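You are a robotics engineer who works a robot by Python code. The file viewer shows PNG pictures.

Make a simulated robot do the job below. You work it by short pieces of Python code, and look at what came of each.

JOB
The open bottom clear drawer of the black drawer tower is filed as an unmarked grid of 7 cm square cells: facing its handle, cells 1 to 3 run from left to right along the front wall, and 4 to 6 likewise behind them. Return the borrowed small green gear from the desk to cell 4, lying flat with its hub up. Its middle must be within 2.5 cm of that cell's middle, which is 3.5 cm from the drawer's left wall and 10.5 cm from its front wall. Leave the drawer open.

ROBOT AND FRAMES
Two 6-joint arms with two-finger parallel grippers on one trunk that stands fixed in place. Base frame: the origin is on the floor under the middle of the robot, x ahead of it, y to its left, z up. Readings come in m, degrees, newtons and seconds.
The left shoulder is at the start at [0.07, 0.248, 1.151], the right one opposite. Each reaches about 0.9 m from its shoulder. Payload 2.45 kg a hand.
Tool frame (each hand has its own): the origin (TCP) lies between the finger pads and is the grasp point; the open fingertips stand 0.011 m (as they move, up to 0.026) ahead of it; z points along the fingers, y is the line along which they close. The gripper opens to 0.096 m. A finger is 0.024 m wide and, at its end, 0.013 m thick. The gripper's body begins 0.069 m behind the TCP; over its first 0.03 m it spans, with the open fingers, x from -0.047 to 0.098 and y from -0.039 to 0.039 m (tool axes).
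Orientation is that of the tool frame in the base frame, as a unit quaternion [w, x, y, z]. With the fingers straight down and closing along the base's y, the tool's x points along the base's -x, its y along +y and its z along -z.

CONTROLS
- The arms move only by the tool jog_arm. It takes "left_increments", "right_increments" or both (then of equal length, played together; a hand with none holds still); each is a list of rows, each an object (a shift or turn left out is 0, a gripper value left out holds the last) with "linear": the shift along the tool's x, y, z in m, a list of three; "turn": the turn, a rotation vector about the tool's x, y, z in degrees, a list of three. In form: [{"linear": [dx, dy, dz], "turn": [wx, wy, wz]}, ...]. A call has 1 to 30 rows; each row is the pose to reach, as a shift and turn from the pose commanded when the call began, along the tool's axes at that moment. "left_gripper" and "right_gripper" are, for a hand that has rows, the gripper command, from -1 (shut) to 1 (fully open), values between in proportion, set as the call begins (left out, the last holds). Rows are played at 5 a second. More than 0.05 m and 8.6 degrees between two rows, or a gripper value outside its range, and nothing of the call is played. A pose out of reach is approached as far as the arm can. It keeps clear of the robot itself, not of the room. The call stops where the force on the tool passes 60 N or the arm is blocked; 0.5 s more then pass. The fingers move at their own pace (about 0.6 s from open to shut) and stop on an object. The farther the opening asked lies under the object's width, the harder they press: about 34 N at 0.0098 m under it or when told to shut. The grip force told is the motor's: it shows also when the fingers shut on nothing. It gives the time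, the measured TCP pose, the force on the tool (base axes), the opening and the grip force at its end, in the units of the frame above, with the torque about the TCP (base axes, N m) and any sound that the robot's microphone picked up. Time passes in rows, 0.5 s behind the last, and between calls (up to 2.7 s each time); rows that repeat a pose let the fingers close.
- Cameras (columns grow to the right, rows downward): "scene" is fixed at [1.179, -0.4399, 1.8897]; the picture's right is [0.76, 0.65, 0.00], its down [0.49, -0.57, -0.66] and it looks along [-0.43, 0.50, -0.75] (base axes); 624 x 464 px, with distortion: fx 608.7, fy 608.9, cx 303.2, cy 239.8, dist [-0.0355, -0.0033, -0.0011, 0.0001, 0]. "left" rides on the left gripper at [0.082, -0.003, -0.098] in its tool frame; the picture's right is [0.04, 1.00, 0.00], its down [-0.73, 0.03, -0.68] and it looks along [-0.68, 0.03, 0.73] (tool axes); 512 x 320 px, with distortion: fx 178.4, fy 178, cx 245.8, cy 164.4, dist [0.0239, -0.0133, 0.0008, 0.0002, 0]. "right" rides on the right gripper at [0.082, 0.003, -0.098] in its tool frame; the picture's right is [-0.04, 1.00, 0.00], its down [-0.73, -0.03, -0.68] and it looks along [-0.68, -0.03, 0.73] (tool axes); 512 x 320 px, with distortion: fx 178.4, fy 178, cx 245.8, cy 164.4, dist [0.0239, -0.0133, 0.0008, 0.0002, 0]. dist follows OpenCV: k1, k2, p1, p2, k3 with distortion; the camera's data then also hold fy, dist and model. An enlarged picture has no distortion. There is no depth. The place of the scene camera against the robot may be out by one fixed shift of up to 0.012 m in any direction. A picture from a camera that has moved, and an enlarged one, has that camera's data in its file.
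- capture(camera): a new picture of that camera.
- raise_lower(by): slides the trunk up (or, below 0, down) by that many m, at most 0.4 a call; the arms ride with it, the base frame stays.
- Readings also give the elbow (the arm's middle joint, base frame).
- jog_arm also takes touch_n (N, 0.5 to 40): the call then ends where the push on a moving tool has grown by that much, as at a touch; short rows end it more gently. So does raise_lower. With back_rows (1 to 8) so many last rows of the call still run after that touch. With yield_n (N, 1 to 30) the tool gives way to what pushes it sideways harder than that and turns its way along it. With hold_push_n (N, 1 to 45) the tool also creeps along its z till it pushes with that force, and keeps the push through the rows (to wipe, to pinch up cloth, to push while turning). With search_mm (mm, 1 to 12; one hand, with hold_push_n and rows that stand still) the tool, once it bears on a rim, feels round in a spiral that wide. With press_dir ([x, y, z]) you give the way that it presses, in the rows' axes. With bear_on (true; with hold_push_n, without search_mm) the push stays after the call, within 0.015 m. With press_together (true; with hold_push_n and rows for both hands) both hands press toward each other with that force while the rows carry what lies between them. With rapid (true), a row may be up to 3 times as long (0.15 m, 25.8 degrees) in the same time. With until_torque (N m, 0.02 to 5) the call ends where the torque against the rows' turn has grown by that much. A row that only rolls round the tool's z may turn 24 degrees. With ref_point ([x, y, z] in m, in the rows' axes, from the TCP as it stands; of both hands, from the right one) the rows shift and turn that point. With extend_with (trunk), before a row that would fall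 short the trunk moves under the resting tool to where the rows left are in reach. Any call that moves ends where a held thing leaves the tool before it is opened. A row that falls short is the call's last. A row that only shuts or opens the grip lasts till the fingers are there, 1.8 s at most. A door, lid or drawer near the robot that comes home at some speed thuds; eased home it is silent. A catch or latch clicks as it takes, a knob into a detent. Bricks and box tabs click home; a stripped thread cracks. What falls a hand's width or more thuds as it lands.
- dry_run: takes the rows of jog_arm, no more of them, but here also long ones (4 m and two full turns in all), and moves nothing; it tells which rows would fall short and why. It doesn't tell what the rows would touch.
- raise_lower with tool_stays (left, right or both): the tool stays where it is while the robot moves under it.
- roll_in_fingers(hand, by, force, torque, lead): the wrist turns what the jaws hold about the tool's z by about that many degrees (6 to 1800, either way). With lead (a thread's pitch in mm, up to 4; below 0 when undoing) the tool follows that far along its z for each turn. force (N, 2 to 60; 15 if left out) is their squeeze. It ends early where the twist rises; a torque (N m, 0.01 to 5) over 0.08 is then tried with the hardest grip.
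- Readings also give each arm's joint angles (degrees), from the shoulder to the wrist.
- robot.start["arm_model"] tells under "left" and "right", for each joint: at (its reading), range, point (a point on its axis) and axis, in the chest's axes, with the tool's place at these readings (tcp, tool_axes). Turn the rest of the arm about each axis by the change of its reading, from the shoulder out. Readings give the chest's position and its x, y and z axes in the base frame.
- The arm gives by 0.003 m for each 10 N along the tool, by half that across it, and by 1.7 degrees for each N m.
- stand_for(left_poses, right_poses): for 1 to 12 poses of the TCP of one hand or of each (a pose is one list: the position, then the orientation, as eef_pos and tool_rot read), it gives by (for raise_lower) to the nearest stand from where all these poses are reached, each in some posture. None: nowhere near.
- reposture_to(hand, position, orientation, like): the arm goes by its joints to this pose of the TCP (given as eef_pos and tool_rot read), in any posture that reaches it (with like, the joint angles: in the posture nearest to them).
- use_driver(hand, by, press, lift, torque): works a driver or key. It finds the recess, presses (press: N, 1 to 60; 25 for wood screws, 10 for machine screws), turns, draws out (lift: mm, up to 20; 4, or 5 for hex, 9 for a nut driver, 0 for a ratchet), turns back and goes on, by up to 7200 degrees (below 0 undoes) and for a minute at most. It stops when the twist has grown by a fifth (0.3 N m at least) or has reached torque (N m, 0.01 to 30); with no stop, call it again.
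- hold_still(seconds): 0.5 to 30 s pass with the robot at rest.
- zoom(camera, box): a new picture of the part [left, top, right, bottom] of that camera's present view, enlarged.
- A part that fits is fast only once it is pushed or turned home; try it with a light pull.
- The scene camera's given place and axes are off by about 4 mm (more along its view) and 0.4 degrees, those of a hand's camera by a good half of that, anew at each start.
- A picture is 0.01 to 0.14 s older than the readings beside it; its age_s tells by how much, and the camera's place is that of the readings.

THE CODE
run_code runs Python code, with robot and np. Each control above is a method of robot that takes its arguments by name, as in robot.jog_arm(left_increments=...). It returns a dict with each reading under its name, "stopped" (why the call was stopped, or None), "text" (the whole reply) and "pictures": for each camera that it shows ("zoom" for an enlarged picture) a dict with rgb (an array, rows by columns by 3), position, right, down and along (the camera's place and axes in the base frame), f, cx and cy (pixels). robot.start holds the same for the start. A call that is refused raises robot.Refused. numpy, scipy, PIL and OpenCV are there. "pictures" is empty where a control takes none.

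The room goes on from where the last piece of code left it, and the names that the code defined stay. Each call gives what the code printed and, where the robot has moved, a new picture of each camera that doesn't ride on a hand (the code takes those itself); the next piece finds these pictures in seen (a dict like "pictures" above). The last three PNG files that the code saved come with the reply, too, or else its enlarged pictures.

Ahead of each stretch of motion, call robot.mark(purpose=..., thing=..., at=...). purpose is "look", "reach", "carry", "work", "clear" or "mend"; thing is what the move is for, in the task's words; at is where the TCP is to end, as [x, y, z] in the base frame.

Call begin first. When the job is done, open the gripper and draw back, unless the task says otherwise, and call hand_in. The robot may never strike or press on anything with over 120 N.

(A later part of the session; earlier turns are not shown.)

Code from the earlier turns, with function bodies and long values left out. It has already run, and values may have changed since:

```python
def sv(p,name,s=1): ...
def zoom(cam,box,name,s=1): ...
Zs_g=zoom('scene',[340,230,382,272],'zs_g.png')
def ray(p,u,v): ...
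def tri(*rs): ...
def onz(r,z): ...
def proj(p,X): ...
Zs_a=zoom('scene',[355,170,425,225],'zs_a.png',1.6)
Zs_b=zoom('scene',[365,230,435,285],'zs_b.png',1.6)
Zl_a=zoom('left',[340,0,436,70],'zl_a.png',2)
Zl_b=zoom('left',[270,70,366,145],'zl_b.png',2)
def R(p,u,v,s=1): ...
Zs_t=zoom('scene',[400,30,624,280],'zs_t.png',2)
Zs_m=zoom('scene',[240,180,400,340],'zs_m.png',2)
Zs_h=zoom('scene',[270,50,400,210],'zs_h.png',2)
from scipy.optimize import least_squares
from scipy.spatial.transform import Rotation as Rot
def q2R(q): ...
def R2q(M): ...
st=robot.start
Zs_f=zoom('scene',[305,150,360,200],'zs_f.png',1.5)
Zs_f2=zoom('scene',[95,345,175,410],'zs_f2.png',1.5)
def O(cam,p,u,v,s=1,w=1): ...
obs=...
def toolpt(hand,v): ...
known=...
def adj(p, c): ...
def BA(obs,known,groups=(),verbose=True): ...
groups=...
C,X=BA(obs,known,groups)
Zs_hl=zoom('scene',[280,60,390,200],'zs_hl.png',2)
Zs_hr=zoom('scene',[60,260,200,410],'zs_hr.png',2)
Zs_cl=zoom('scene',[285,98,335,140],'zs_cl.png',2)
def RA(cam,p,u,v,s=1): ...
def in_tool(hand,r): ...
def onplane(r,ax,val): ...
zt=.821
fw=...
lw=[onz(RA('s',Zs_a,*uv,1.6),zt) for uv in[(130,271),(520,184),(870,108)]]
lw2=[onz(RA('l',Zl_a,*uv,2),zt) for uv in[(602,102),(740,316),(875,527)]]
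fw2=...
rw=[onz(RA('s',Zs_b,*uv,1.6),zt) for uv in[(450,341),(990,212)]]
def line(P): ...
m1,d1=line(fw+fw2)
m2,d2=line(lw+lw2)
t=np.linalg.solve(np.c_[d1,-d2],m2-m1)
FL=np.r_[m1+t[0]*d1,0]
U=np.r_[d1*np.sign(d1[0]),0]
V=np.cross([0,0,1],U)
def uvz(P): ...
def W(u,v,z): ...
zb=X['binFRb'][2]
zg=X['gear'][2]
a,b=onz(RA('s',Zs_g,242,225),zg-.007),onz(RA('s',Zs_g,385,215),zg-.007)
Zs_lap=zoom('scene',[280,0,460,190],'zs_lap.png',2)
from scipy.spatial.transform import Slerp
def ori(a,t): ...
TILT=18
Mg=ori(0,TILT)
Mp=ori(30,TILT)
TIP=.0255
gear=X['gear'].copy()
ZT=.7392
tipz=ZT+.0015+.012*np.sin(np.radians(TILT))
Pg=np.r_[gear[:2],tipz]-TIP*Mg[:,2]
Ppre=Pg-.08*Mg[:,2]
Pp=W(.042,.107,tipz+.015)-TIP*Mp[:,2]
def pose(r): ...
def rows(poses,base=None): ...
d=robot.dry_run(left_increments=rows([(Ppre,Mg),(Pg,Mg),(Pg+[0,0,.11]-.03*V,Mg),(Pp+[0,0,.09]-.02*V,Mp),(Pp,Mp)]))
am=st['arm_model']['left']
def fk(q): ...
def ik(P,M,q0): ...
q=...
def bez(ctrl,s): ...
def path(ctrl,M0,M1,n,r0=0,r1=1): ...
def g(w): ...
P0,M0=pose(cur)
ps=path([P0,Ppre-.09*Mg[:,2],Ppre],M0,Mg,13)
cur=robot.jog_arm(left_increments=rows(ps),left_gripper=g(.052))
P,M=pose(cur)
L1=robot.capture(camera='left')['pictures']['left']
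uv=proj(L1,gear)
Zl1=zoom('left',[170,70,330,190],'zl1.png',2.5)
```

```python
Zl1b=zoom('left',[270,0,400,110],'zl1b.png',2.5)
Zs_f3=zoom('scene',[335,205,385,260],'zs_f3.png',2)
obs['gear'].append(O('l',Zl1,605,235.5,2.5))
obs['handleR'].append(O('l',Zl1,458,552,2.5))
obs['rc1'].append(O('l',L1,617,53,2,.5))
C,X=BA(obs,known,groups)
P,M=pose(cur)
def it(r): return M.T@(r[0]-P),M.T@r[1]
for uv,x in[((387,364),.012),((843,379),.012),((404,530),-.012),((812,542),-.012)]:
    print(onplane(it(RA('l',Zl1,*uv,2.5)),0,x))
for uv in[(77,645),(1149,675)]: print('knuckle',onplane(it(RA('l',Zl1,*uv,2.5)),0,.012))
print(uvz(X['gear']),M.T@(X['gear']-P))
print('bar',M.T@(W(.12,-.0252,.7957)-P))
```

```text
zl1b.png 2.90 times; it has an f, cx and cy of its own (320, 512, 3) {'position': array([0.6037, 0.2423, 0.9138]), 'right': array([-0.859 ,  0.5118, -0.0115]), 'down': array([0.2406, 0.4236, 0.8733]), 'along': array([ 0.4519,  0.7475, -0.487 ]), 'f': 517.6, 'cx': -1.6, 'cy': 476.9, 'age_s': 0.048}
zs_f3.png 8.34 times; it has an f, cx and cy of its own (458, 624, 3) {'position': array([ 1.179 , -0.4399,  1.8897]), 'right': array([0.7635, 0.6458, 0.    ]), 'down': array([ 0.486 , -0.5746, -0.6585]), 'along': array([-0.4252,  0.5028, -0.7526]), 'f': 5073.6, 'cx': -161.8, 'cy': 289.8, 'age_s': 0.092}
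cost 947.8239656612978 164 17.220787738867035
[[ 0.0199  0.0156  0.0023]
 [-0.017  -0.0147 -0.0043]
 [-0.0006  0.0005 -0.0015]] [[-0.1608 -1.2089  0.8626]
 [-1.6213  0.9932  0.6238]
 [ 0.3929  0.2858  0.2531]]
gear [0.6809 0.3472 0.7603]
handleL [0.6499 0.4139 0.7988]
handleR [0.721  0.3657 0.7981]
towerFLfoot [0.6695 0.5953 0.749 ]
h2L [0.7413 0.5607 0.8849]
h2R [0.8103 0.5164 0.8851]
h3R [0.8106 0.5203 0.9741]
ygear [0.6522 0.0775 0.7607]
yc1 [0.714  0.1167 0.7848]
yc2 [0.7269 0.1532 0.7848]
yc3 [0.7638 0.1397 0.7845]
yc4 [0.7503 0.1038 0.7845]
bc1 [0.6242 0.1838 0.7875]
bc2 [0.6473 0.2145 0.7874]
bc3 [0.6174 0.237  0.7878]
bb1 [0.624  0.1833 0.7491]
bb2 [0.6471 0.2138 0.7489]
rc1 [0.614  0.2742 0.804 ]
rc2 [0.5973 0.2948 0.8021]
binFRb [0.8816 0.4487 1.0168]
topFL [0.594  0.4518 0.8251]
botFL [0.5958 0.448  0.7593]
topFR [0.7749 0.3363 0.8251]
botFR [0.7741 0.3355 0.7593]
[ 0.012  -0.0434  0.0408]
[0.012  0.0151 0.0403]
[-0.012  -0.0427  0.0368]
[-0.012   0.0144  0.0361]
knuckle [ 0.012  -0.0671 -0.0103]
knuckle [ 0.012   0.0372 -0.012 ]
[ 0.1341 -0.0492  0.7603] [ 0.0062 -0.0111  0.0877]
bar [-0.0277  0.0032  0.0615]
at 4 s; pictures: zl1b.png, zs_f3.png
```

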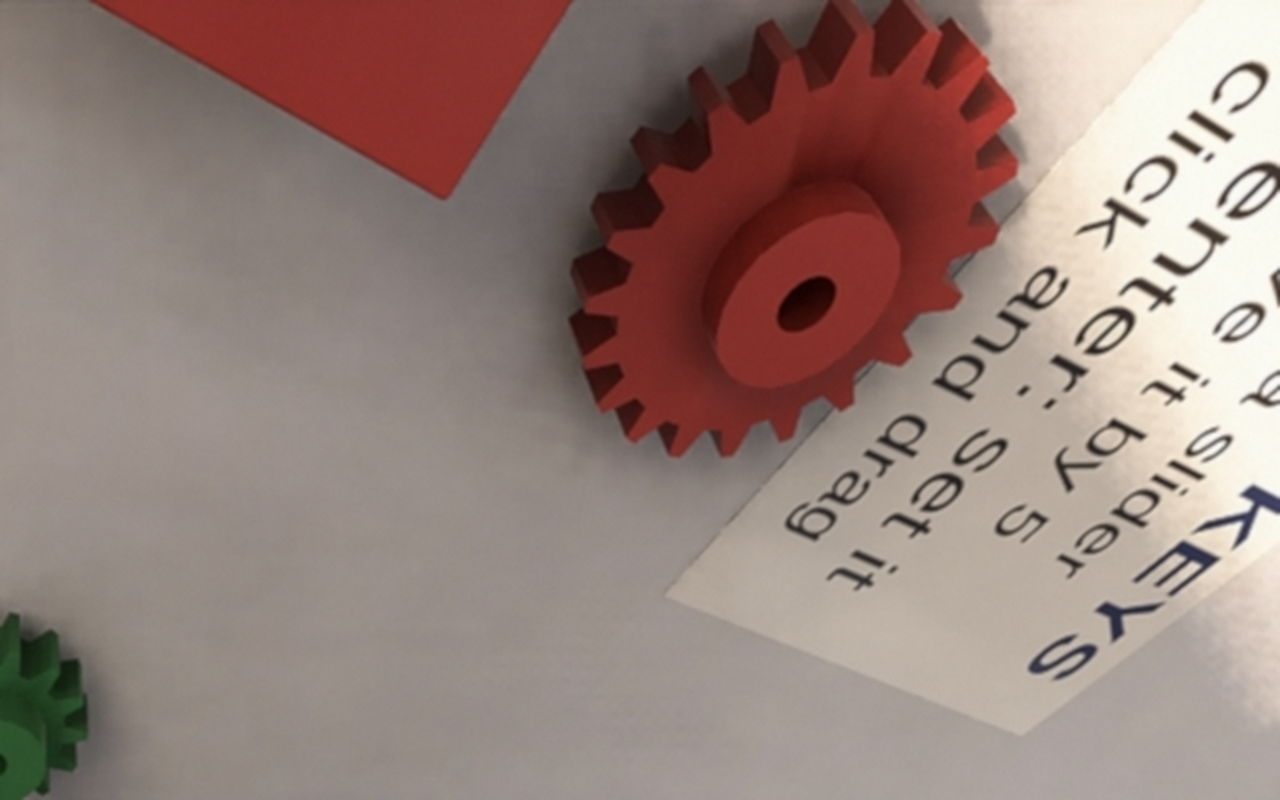

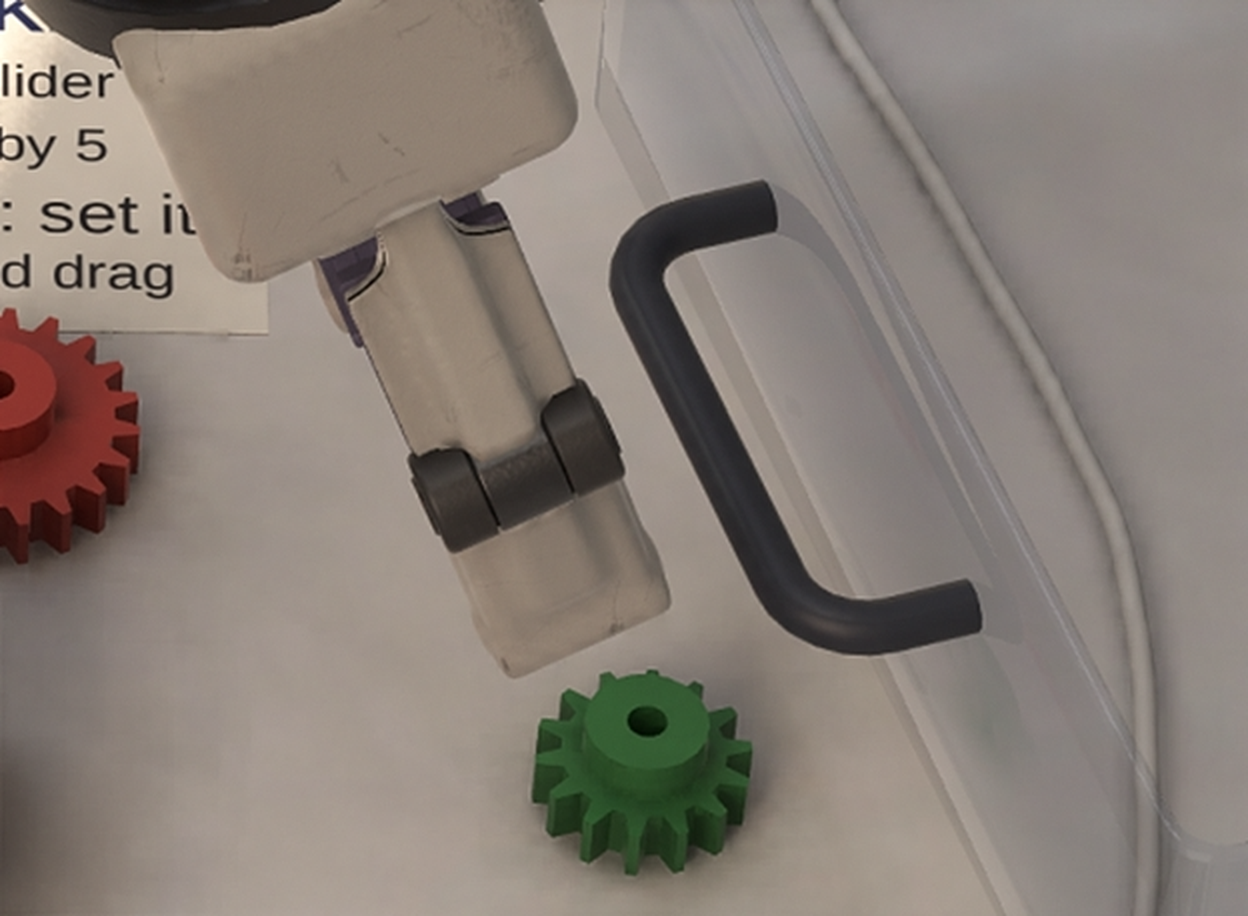

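```python
obs['rc1'].pop()
obs['rc2'].append(O('l',Zl1b,446,200,2.5))
obs['rgear']=[O('s',Zs_m,637,275,2),O('l',Zl1b,806,304,2.5)]
obs['card1']=[O('s',Zs_f3,268,333,2),O('l',Zl1b,665,596,2.5)]
obs['card2']=[O('s',Zs_m,727,133,2),O('l',Zl1b,1022,735,2.5)]
groups[3]+=['card1','card2']
C,X=BA(obs,known,groups)
for uv,x in[((387,364),.012),((843,379),.012),((404,530),-.012),((812,542),-.012)]:
    print(onplane(it(RA('l',Zl1,*uv,2.5)),0,x))
for uv in[(77,645),(1149,675)]: print('knuckle',onplane(it(RA('l',Zl1,*uv,2.5)),0,.012))
print(uvz(X['gear']),M.T@(X['gear']-P))
print('bar',M.T@(W(.12,-.0252,.7957)-P))
```

```text
cost 8.82946192183184 178 1.378949794707965
[[-0.0069  0.0078  0.0022]
 [ 0.001  -0.0012 -0.0016]
 [ 0.0005  0.0001 -0.0008]] [[-0.5516  0.1617  0.1167]
 [ 0.0128 -0.1942  0.1656]
 [ 0.0607  0.2003  0.075 ]]
gear [0.6794 0.3641 0.755 ]
handleL [0.6531 0.4248 0.7964]
handleR [0.7204 0.3813 0.7965]
towerFLfoot [0.6735 0.6111 0.7389]
h2L [0.7453 0.568  0.8844]
h2R [0.8134 0.5238 0.8844]
h3R [0.8126 0.5252 0.9748]
ygear [0.6543 0.0815 0.7544]
yc1 [0.7175 0.1223 0.7788]
yc2 [0.7307 0.1597 0.7787]
yc3 [0.768  0.1459 0.7786]
yc4 [0.7543 0.1092 0.7787]
bc1 [0.6261 0.1919 0.7789]
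bc2 [0.6498 0.2236 0.7788]
bc3 [0.6193 0.2469 0.7788]
bb1 [0.6264 0.1927 0.7389]
bb2 [0.6499 0.2237 0.7387]
rc1 [0.6218 0.2793 0.7799]
rc2 [0.5984 0.3103 0.7799]
binFRb [0.8814 0.4555 1.0161]
topFL [0.5971 0.4656 0.8209]
botFL [0.5976 0.4629 0.7505]
topFR [0.7786 0.3461 0.8209]
botFR [0.7782 0.3465 0.7505]
rgear [0.5656 0.3547 0.7539]
card1 [0.5824 0.4005 0.7388]
card2 [0.5344 0.4593 0.7388]
[ 0.012  -0.0262  0.0231]
[0.012  0.0269 0.0231]
[-0.012  -0.0261  0.0228]
[-0.012   0.0268  0.0227]
knuckle [ 0.012  -0.046  -0.0249]
knuckle [ 0.012   0.0469 -0.0252]
[ 0.1238 -0.0359  0.755 ] [-0.0049 -0.0007  0.0968]
bar [-0.0277  0.0032  0.0615]
at 4 s; pictures: none, as the robot has not moved
```

```python
gear=X['gear'].copy(); ZT=.7389
tipz=ZT+.0015+.012*np.sin(np.radians(TILT))
Pg=np.r_[gear[:2],tipz]-TIP*Mg[:,2]
P0,M0=pose(cur)
robot.mark(purpose='reach',thing='small green gear',at=[float(a) for a in Pg])
cur=robot.jog_arm(left_increments=rows(path([P0,Pg],M0,Mg,7)))
def rep():
    print({k:cur[k] for k in['time','stopped','left_eef_pos','left_ft_force','left_wrist_torque','left_finger_gap','left_finger_force']})
    print([l for l in cur['text'].split('\n') if not l.startswith(('left_','right_','chest','trunk','time'))])
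rep()
P,M=pose(cur);print(P-Pg,np.degrees(Rot.from_matrix(Mg.T@M).as_rotvec()))
Zl2=zoom('left',[170,80,330,200],'zl2.png',2)
print(M.T@(onz(RA('l',Zl2,*(proj(adj(Zl2,C['l']),gear))),.755)-P),proj(adj(Zl2,C['l']),gear)*2)
```

```text
{'time': 5.6, 'stopped': None, 'left_eef_pos': [0.6754, 0.3561, 0.7681], 'left_ft_force': [0.3, -0.2, 0.2], 'left_wrist_torque': [-0.03, 0.0, 0.07], 'left_finger_gap': 0.0525, 'left_finger_force': 0.1}
["left joints allow a turn about the tool's z of: [250.0, -90.0]"]
[ 0.0002 -0.0013 -0.0003] [-0.3221  0.0111 -0.1681]
zl2.png 2.67 times; it has an f, cx and cy of its own (320, 512, 3) {'position': array([0.6195, 0.2644, 0.8353]), 'right': array([-0.8631,  0.5049, -0.0093]), 'down': array([0.241 , 0.4279, 0.8711]), 'along': array([ 0.4438,  0.7497, -0.491 ]), 'f': 476.0, 'cx': 244.9, 'cy': 224.7, 'age_s': 0.037}
[-0.0044  0.0008  0.0152] [481.6229 371.7181]
at 6 s; pictures: scene, zl2.png
```

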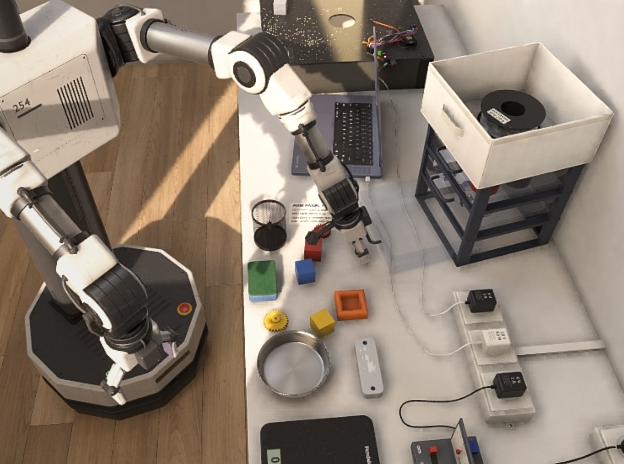

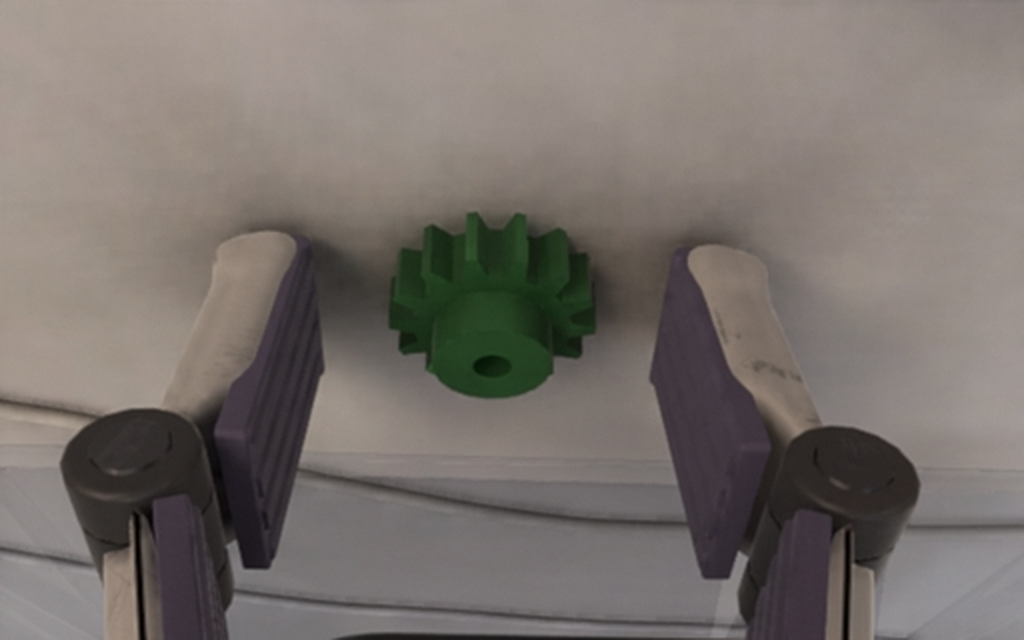

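```python
cur=robot.jog_arm(left_increments=[dict(linear=[0,0,0])],left_gripper=g(.025))
rep()
Zl3=zoom('left',[170,80,330,200],'zl3.png',2)
Zs3=zoom('scene',[340,225,385,265],'zs3.png',1.5)
Pgr,Mgr=pose(cur)
```

```text
{'time': 6.4, 'stopped': None, 'left_eef_pos': [0.6761, 0.3574, 0.7677], 'left_ft_force': [0.4, -0.1, 2.6], 'left_wrist_torque': [0.01, -0.01, -0.01], 'left_finger_gap': 0.0317, 'left_finger_force': 18.4}
["left joints allow a turn about the tool's z of: [250.0, -90.0]"]
zl3.png 2.67 times; it has an f, cx and cy of its own (320, 512, 3) {'position': array([0.6212, 0.2634, 0.8362]), 'right': array([-0.8635,  0.5041, -0.0094]), 'down': array([0.2393, 0.4262, 0.8724]), 'along': array([ 0.4437,  0.7512, -0.4887]), 'f': 476.0, 'cx': 244.9, 'cy': 224.7, 'age_s': 0.035}
zs3.png 11.45 times; it has an f, cx and cy of its own (458, 624, 3) {'position': array([ 1.179 , -0.4399,  1.8897]), 'right': array([0.7635, 0.6458, 0.    ]), 'down': array([ 0.486 , -0.5746, -0.6585]), 'along': array([-0.4252,  0.5028, -0.7526]), 'f': 6972.1, 'cx': -367.5, 'cy': 169.5, 'age_s': 0.078}
at 6 s; pictures: scene, zl3.png, zs3.png
```

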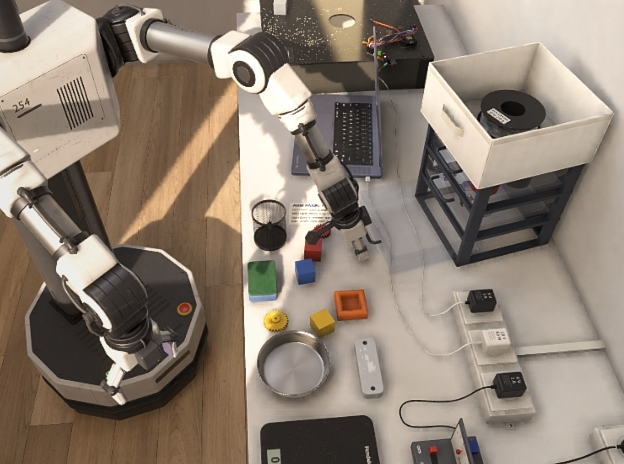

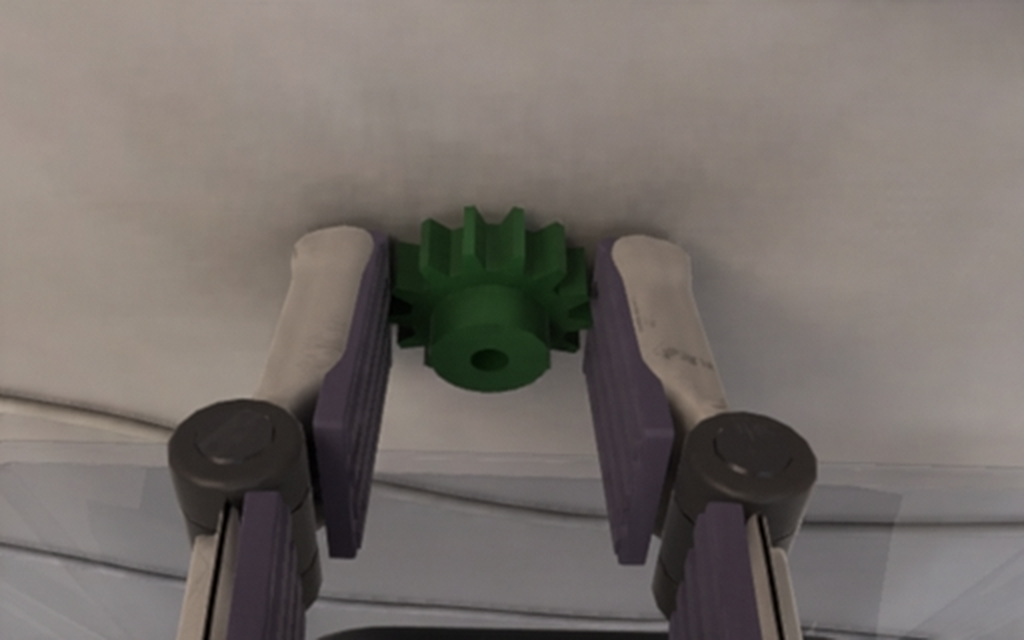

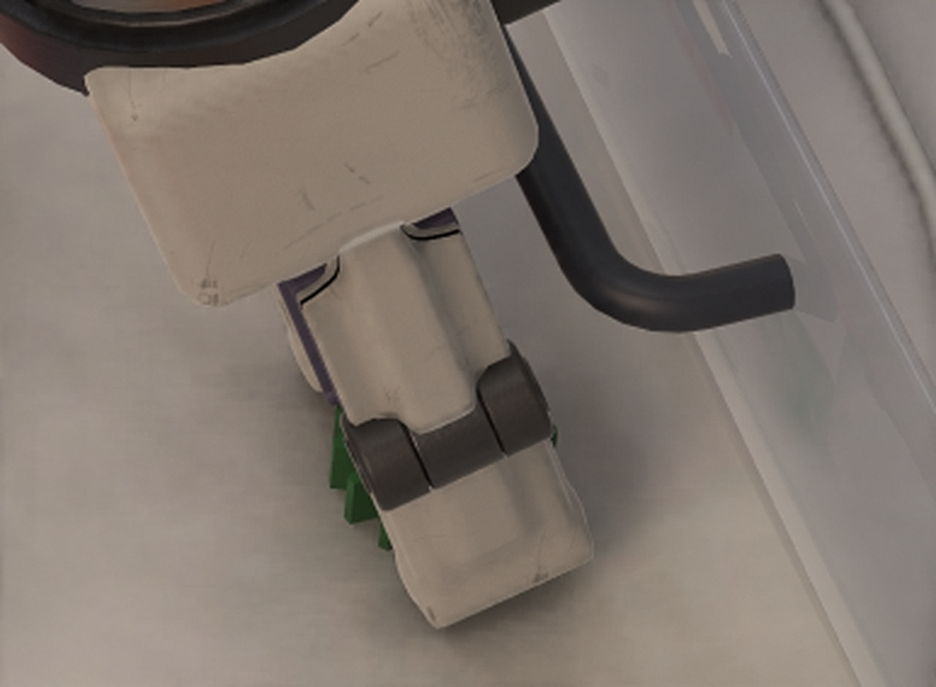

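```python
fw=[onz(RA('s',Zs_a,*uv,1.6),zt) for uv in[(108,305),(215,510),(330,728)]]+[onz(RA('s',Zs_b,*uv,1.6),zt) for uv in[(235,5),(320,170),(395,315)]]
lw=[onz(RA('s',Zs_a,*uv,1.6),zt) for uv in[(130,271),(520,184),(870,108)]]
lw2=[onz(RA('l',Zl_a,*uv,2),zt) for uv in[(602,102),(740,316),(875,527)]]
fw2=[onz(RA('l',Zl_a,*uv,2),zt) for uv in[(452,199),(340,320)]]+[onz(RA('l',Zl_b,*uv,2),zt) for uv in[(324,352),(500,170)]]
m1,d1=line(fw+fw2);m2,d2=line(lw+lw2)
t=np.linalg.solve(np.c_[d1,-d2],m2-m1);FL=np.r_[m1+t[0]*d1,0];print('FL',FL,[uvz(p)[0].round(4) for p in lw+lw2])
gtop=onz(RA('l',Zl3,489,358,2),.755);print(gtop)
gb_t=Mgr.T@(np.r_[gtop[:2],ZT]-Pgr); gup_t=Mgr.T@[0,0,1.];print(gb_t)
def boxpts(lo,hi,n=5): return np.array(np.meshgrid(*[np.linspace(a,b,n) for a,b in zip(lo,hi)])).reshape(3,-1).T
def hand(gap,held=True):
    h=gap/2;parts={}
    f=np.r_[boxpts([-.012,h,-.015],[.012,h+.013,.026]),boxpts([-.0135,h,-.031],[.0135,h+.0205,-.013]),boxpts([-.012,h,-.069],[.012,h+.019,-.03])]
    parts['fingers']=np.r_[f,f*[1,-1,1]]
    parts['body']=np.r_[boxpts([-.027,-.039,-.125],[.027,.039,-.069]),boxpts([-.047,-.018,-.115],[-.02,.018,-.075])]
    a=np.linspace(0,2*np.pi,24)
    parts['wrist']=np.concatenate([np.c_[r*np.cos(a),r*np.sin(a),0*a+z] for r,z in[(.04,-.13),(.05,-.16),(.06,-.18),(.06,-.2),(.06,-.22),(.055,-.25)]])
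    parts['cam']=np.array([[x,y,z] for x,z in[(.107,-.107),(.091,-.09),(.073,-.106),(.089,-.125),(.05,-.115)] for y in(-.02,0,.015)])
    if held: parts['gear']=np.concatenate([gb_t+(np.c_[.016*np.cos(a),.016*np.sin(a),0*a+z])@Mgr for z in(0,.01)])
    return parts
obst={'front':([0,0,.75],[.219,.004,.821]),'leftw':([0,0,.75],[.004,.25,.821]),'handle':([.065,-.030,.792],[.154,0,.801]),
'tower':([-.015,.166,.74],[.235,.4,1.016]),'h2':([.065,.14,.88],[.154,.17,.889]),'h3':([.065,.14,.97],[.154,.17,.979]),'bin':([-.025,.143,1.015],[.246,.42,1.15]),'strap':([.06,.12,1.06],[.16,.15,1.12]),
'cubes':([.08,-.21,.74],[.18,-.125,.78])}
def clear(ps,gap,held=True):
    out={}
    for P,M in ps:
        for n,pts in hand(gap,held).items():
            w=P+pts@M.T-FL;q=np.c_[w@U,w@V,w[:,2]]
            for o,(lo,hi) in obst.items():
                d=np.linalg.norm(np.maximum(0,np.maximum(lo-q,q-hi)),axis=1).min()
                out[n,o]=min(out.get((n,o),9),d)
    return [(k,round(float(v),4)) for k,v in sorted(out.items(),key=lambda a:a[1])[:7]]
Mp=Rot.from_rotvec([0,0,np.radians(30)]).as_matrix()@Mgr
G0=Pgr+Mgr@gb_t
Ghov=W(.050,.098,.832)
Gpl=W(.043,.108,.755)
cp=path([G0,W(.124,-.095,.83),W(.115,-.08,.885),W(.065,.07,.89),Ghov],Mgr,Mp,14,.35,1)
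carry=[(G-M@gb_t,M) for G,M in cp]
fine=[(G-M@gb_t,M) for G,M in path([G0,W(.124,-.095,.83),W(.115,-.08,.885),W(.065,.07,.89),Ghov],Mgr,Mp,100,.35,1)]
for G,M in cp: print(uvz(G))
print(clear(fine,.032))
down=[(G-M@gb_t,M) for G,M in path([Ghov,Gpl],Mp,Mp,20)]
print(clear(down,.032));print(clear(down,.041,False))
print(robot.dry_run(left_increments=rows(carry+down[-1:]))['text'])
```

```text
FL [0.5948 0.4626 0.    ] [np.float64(0.0009), np.float64(0.0007), np.float64(0.0011), np.float64(-0.0004), np.float64(-0.0004), np.float64(-0.0003)]
[0.6793 0.3621 0.755 ]
[ 0.0035 -0.0002  0.0291]
[ 0.1253 -0.0414  0.7434]
[ 0.125  -0.0487  0.7564]
[ 0.1241 -0.0578  0.776 ]
[ 0.122  -0.0646  0.7995]
[ 0.1178 -0.0644  0.8234]
[ 0.111  -0.0539  0.8446]
[ 0.1013 -0.0325  0.8601]
[ 0.0897 -0.0031  0.8681]
[0.0776 0.0289 0.8686]
[0.0668 0.0574 0.8626]
[0.0587 0.0784 0.8529]
[0.0534 0.0908 0.8426]
[0.0508 0.0965 0.8348]
[0.05  0.098 0.832]
[(('fingers', 'handle'), 0.0076), (('gear', 'handle'), 0.0133), (('wrist', 'strap'), 0.0208), (('fingers', 'h2'), 0.0211), (('gear', 'front'), 0.0228), (('fingers', 'leftw'), 0.0234), (('fingers', 'front'), 0.0249)]
[(('fingers', 'leftw'), 0.0058), (('body', 'h2'), 0.0162), (('cam', 'front'), 0.0202), (('wrist', 'strap'), 0.021), (('fingers', 'h2'), 0.0211), (('gear', 'leftw'), 0.0231), (('body', 'h3'), 0.0254)]
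[(('fingers', 'leftw'), 0.002), (('body', 'h2'), 0.0162), (('fingers', 'h2'), 0.0188), (('cam', 'front'), 0.0202), (('wrist', 'strap'), 0.021), (('body', 'h3'), 0.0254), (('wrist', 'h3'), 0.0275)]
every row is in reach
at 6 s; pictures: scene
```

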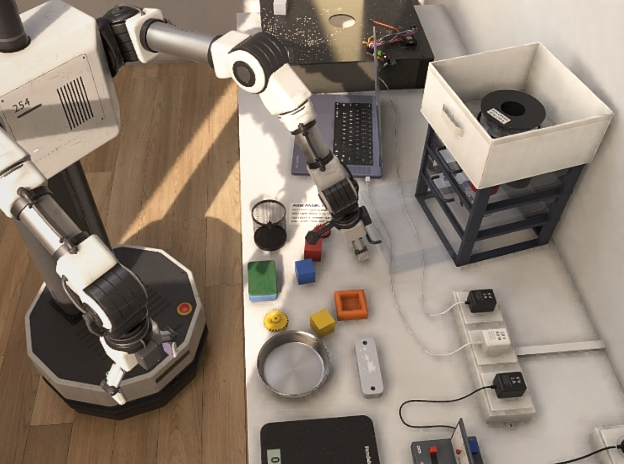

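```python
Gpl=W(.045,.108,.755)
robot.mark(purpose='carry',thing='small green gear',at=[float(a) for a in Gpl-Mp@gb_t])
cur=robot.jog_arm(left_increments=rows(carry))
rep()
P,M=pose(cur);print(uvz(P+M@gb_t),M@gup_t)
L4=robot.capture(camera='left')['pictures']['left'];sv(L4,'l4.png',2)
Zl4=zoom('left',[170,80,330,200],'zl4.png',2)
Zs4=zoom('scene',[340,110,460,230],'zs4.png',2)
```

```text
{'time': 10.0, 'stopped': None, 'left_eef_pos': [0.6909, 0.5121, 0.8603], 'left_ft_force': [1.1, -0.7, 0.6], 'left_wrist_torque': [-0.02, 0.01, 0.02], 'left_finger_gap': 0.0317, 'left_finger_force': 18.6}
["left joints allow a turn about the tool's z of: [250.0, -80.0]"]
[0.0512 0.0986 0.8315] [0.0001 0.0021 1.    ]
zl4.png 2.67 times; it has an f, cx and cy of its own (320, 512, 3) {'position': array([0.6895, 0.4054, 0.9276]), 'right': array([-0.9999,  0.0069, -0.014 ]), 'down': array([-0.0088,  0.4905,  0.8714]), 'along': array([ 0.0129,  0.8714, -0.4904]), 'f': 476.0, 'cx': 244.9, 'cy': 224.7, 'age_s': 0.026}
zs4.png 3.81 times; it has an f, cx and cy of its own (458, 624, 3) {'position': array([ 1.179 , -0.4399,  1.8897]), 'right': array([0.7635, 0.6458, 0.    ]), 'down': array([ 0.486 , -0.5746, -0.6585]), 'along': array([-0.4252,  0.5028, -0.7526]), 'f': 2319.1, 'cx': -57.9, 'cy': 495.8, 'age_s': 0.069}
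at 10 s; pictures: scene, l4.png, zl4.png, zs4.png
```

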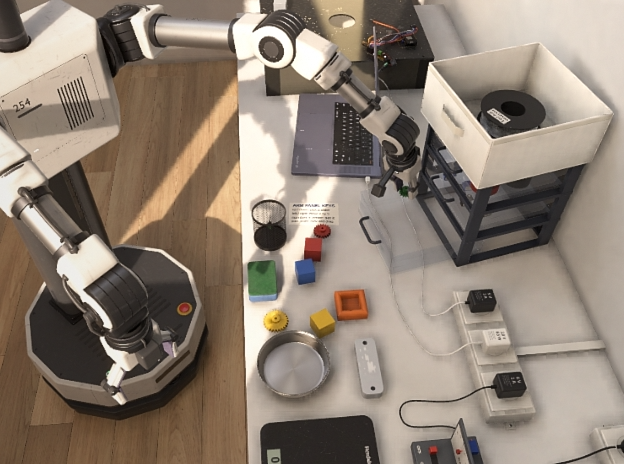

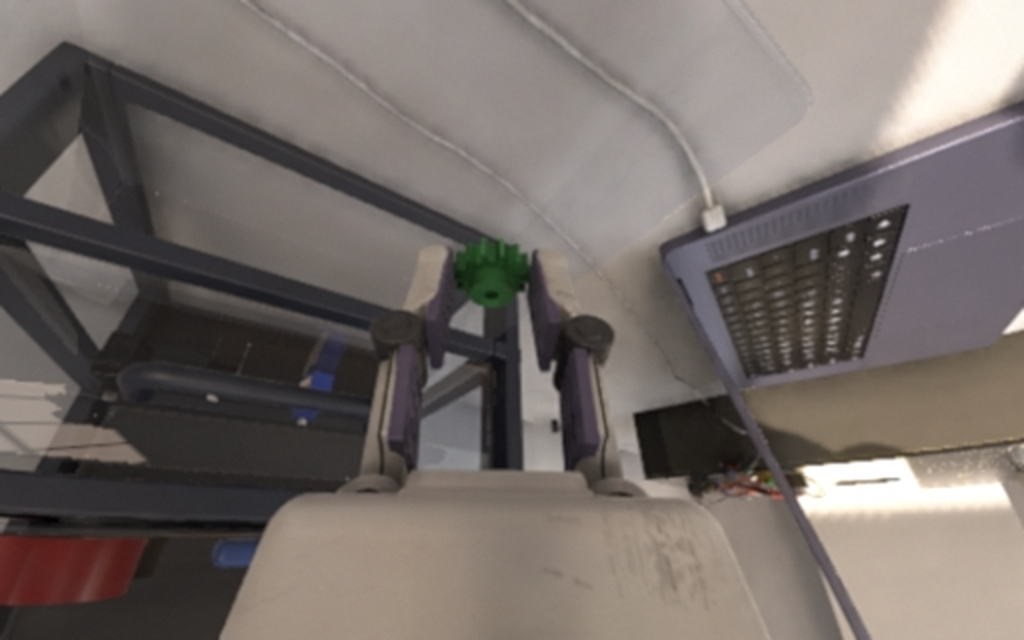

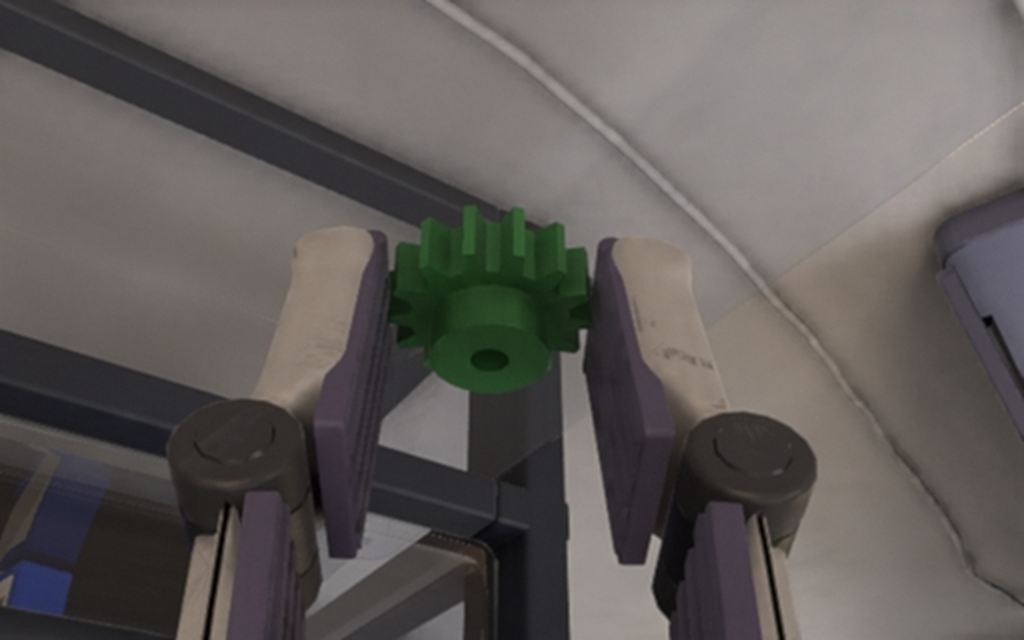

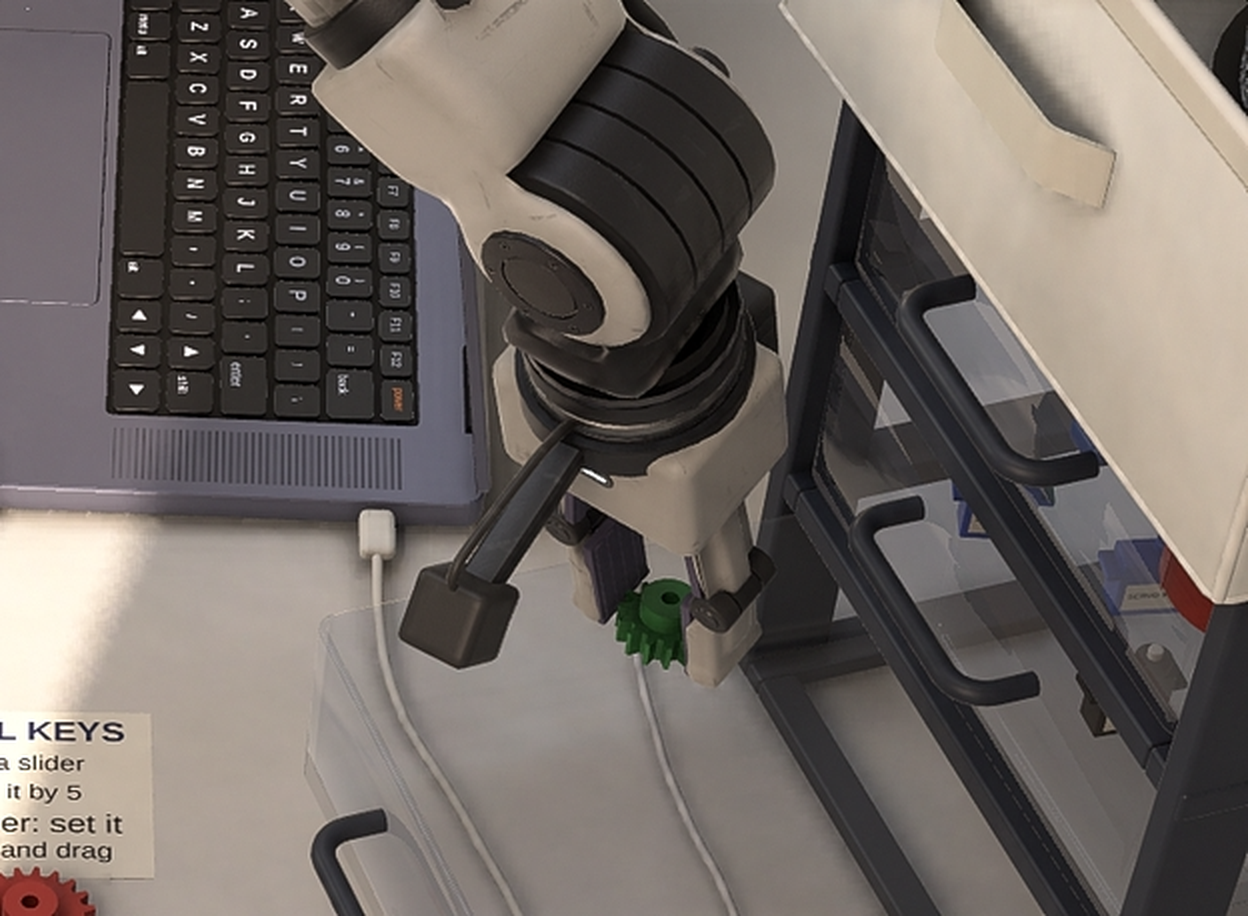

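```python
wl=np.array([uvz(onz(RA('l',Zl4,*uv,2),.821)) for uv in[(1020,105),(790,270),(710,327)]]);print(wl)
print(uvz(tri(RA('l',Zl4,489,358,2),RA('s',Zs4,670,598,2))[0]))
assert np.abs(wl[:,0]).max()<.004
G1=P+M@gb_t
robot.mark(purpose='carry',thing='small green gear',at=[float(a) for a in Gpl-Mp@gb_t])
cur=robot.jog_arm(left_increments=rows([(G-Mx@gb_t,Mx) for G,Mx in path([G1,W(.045,.108,.79),W(.045,.108,.766)],M,Mp,6)]))
rep()
P,M=pose(cur);print(uvz(P+M@gb_t))
if cur['stopped'] is None and np.linalg.norm(cur['left_ft_force'])<3:
    cur=robot.jog_arm(left_increments=rows([(W(.045,.108,z)-Mp@gb_t,Mp) for z in np.arange(.763,.749,-.002)]),touch_n=2)
    rep()
    P,M=pose(cur);print(uvz(P+M@gb_t),M@gup_t)
Zl5=zoom('left',[170,80,330,200],'zl5.png',2)
Zs5=zoom('scene',[350,150,450,250],'zs5.png',2)
```

```text
[[0.0021 0.0398 0.821 ]
 [0.0021 0.0811 0.821 ]
 [0.0022 0.1002 0.821 ]]
[0.0496 0.1    0.8468]
{'time': 11.6, 'stopped': None, 'left_eef_pos': [0.689, 0.5227, 0.7956], 'left_ft_force': [0.8, 0.1, -0.6], 'left_wrist_torque': [-0.01, -0.02, 0.02], 'left_finger_gap': 0.0317, 'left_finger_force': 18.3}
["left joints allow a turn about the tool's z of: [250.0, -90.0]"]
[0.0438 0.1065 0.7668]
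{'time': 13.5, 'stopped': "stopped in row 7 (left hand): the force on the tool changed by as much as was asked; the commanded pose now lies on the row's line, as far along as the tool got", 'left_eef_pos': [0.6914, 0.5252, 0.783], 'left_ft_force': [0.1, 0.3, 0.4], 'left_wrist_torque': [0.0, 0.01, -0.01], 'left_finger_gap': 0.0317, 'left_finger_force': 18.8}
["left joints allow a turn about the tool's z of: [250.0, -90.0]", "stopped in row 7 (left hand): the force on the tool changed by as much as was asked; the commanded pose now lies on the row's line, as far along as the tool got"]
[0.0445 0.1099 0.7542] [0.0001 0.0021 1.    ]
zl5.png 2.67 times; it has an f, cx and cy of its own (320, 512, 3) {'position': array([0.6907, 0.4166, 0.8487]), 'right': array([-0.9999,  0.0069, -0.012 ]), 'down': array([-0.007 ,  0.4907,  0.8713]), 'along': array([ 0.0119,  0.8713, -0.4906]), 'f': 476.0, 'cx': 244.9, 'cy': 224.7, 'age_s': 0.037}
zs5.png 4.58 times; it has an f, cx and cy of its own (458, 624, 3) {'position': array([ 1.179 , -0.4399,  1.8897]), 'right': array([0.7635, 0.6458, 0.    ]), 'down': array([ 0.486 , -0.5746, -0.6585]), 'along': array([-0.4252,  0.5028, -0.7526]), 'f': 2785.3, 'cx': -131.8, 'cy': 411.5, 'age_s': 0.114}
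at 14 s; pictures: scene, zl5.png, zs5.png
```

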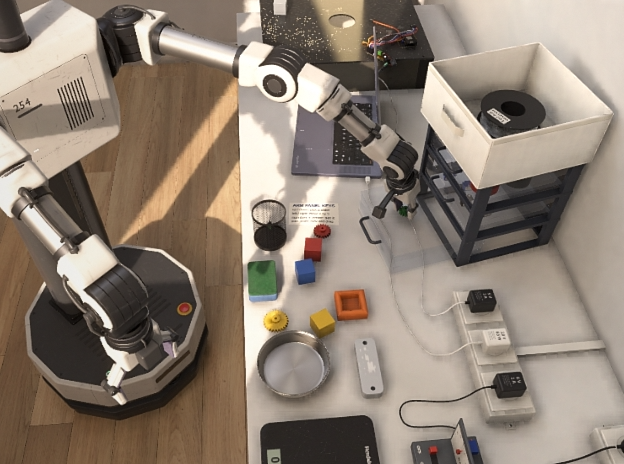

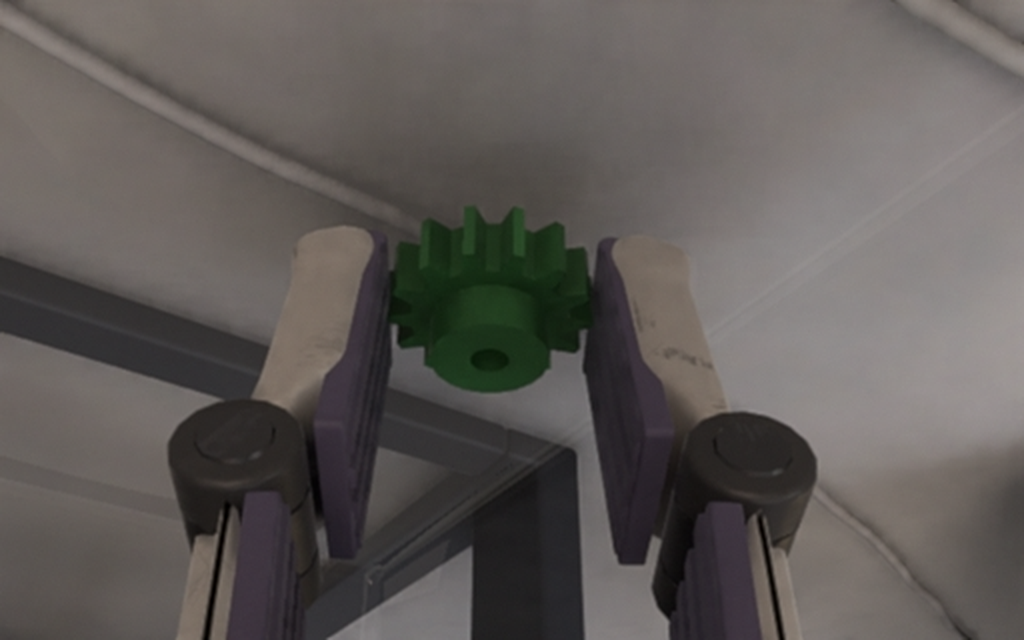

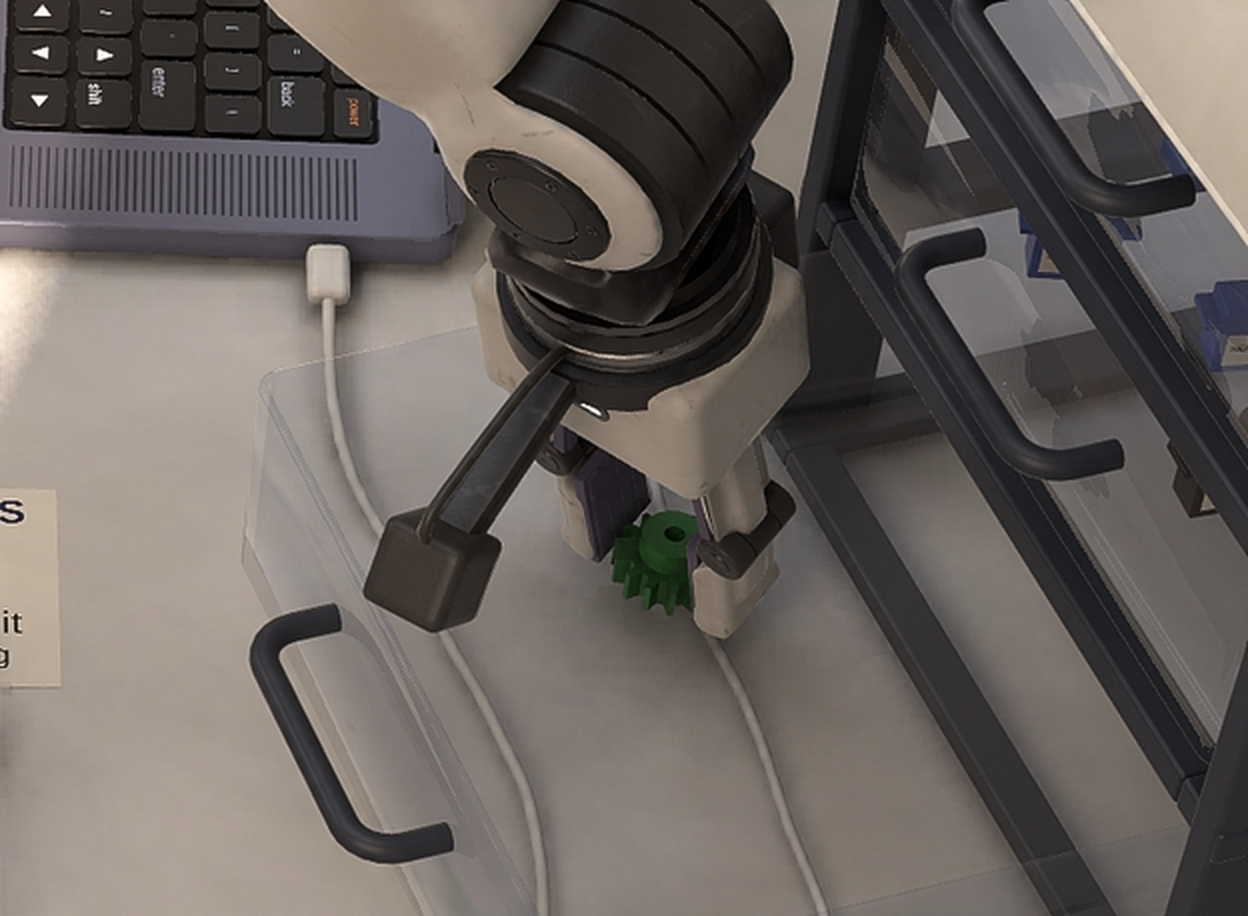

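```python
P,M=pose(cur)
Pend=P+np.array([0,0,.15])-.085*V+.02*U
ctrl=[P,P+np.array([0,0,.10])-.01*V+.003*U,Pend]
print(clear(path(ctrl,M,M,40),.040,False))
robot.mark(purpose='clear',thing='small green gear',at=[float(a) for a in Pend])
cur=robot.jog_arm(left_increments=[dict(linear=[0,0,0])],left_gripper=g(.040))
rep()
if cur['left_finger_gap']>.036 and np.linalg.norm(cur['left_ft_force'])<4:
    P,M=pose(cur);ctrl[0]=P
    cur=robot.jog_arm(left_increments=rows(path(ctrl,M,M,9)))
    rep()
L6=robot.capture(camera='left')['pictures']['left'];sv(L6,'l6.png',2)
Zs6=zoom('scene',[350,170,460,280],'zs6.png',2)
uv=proj(L6,W(.044,.11,.77));print(uv)
Zl6=zoom('left',[int(uv[0]-50),0,int(uv[0]+130),int(uv[1]+40)],'zl6.png',2.5)
```

```text
[(('fingers', 'leftw'), 0.0038), (('body', 'h2'), 0.0146), (('cam', 'front'), 0.02), (('fingers', 'h2'), 0.0249), (('wrist', 'strap'), 0.0252), (('wrist', 'h3'), 0.0254), (('fingers', 'tower'), 0.0277)]
{'time': 14.3, 'stopped': None, 'left_eef_pos': [0.6918, 0.5246, 0.7819], 'left_ft_force': [-0.4, -0.1, 0.9], 'left_wrist_torque': [-0.06, 0.02, 0.01], 'left_finger_gap': 0.0395, 'left_finger_force': 0.0}
["left joints allow a turn about the tool's z of: [250.0, -90.0]"]
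{'time': 16.7, 'stopped': None, 'left_eef_pos': [0.6612, 0.4417, 0.9336], 'left_ft_force': [0.0, -0.2, -0.4], 'left_wrist_torque': [-0.01, 0.01, -0.03], 'left_finger_gap': 0.0395, 'left_finger_force': 0.1}
["left joints allow a turn about the tool's z of: [260.0, -70.0]"]
zs6.png 4.16 times; it has an f, cx and cy of its own (458, 624, 3) {'position': array([ 1.179 , -0.4399,  1.8897]), 'right': array([0.7635, 0.6458, 0.    ]), 'down': array([ 0.486 , -0.5746, -0.6585]), 'along': array([-0.4252,  0.5028, -0.7526]), 'f': 2530.9, 'cx': -112.2, 'cy': 290.5, 'age_s': 0.102}
[228.7291  98.661 ]
zl6.png 2.33 times; it has an f, cx and cy of its own (320, 512, 3) {'position': array([0.6595, 0.3339, 1.0012]), 'right': array([-0.9999,  0.0083, -0.0131]), 'down': array([-0.0074,  0.4896,  0.8719]), 'along': array([ 0.0137,  0.8719, -0.4895]), 'f': 416.2, 'cx': 204.8, 'cy': 381.4, 'age_s': 0.025}
at 17 s; pictures: scene, l6.png, zs6.png, zl6.png
```

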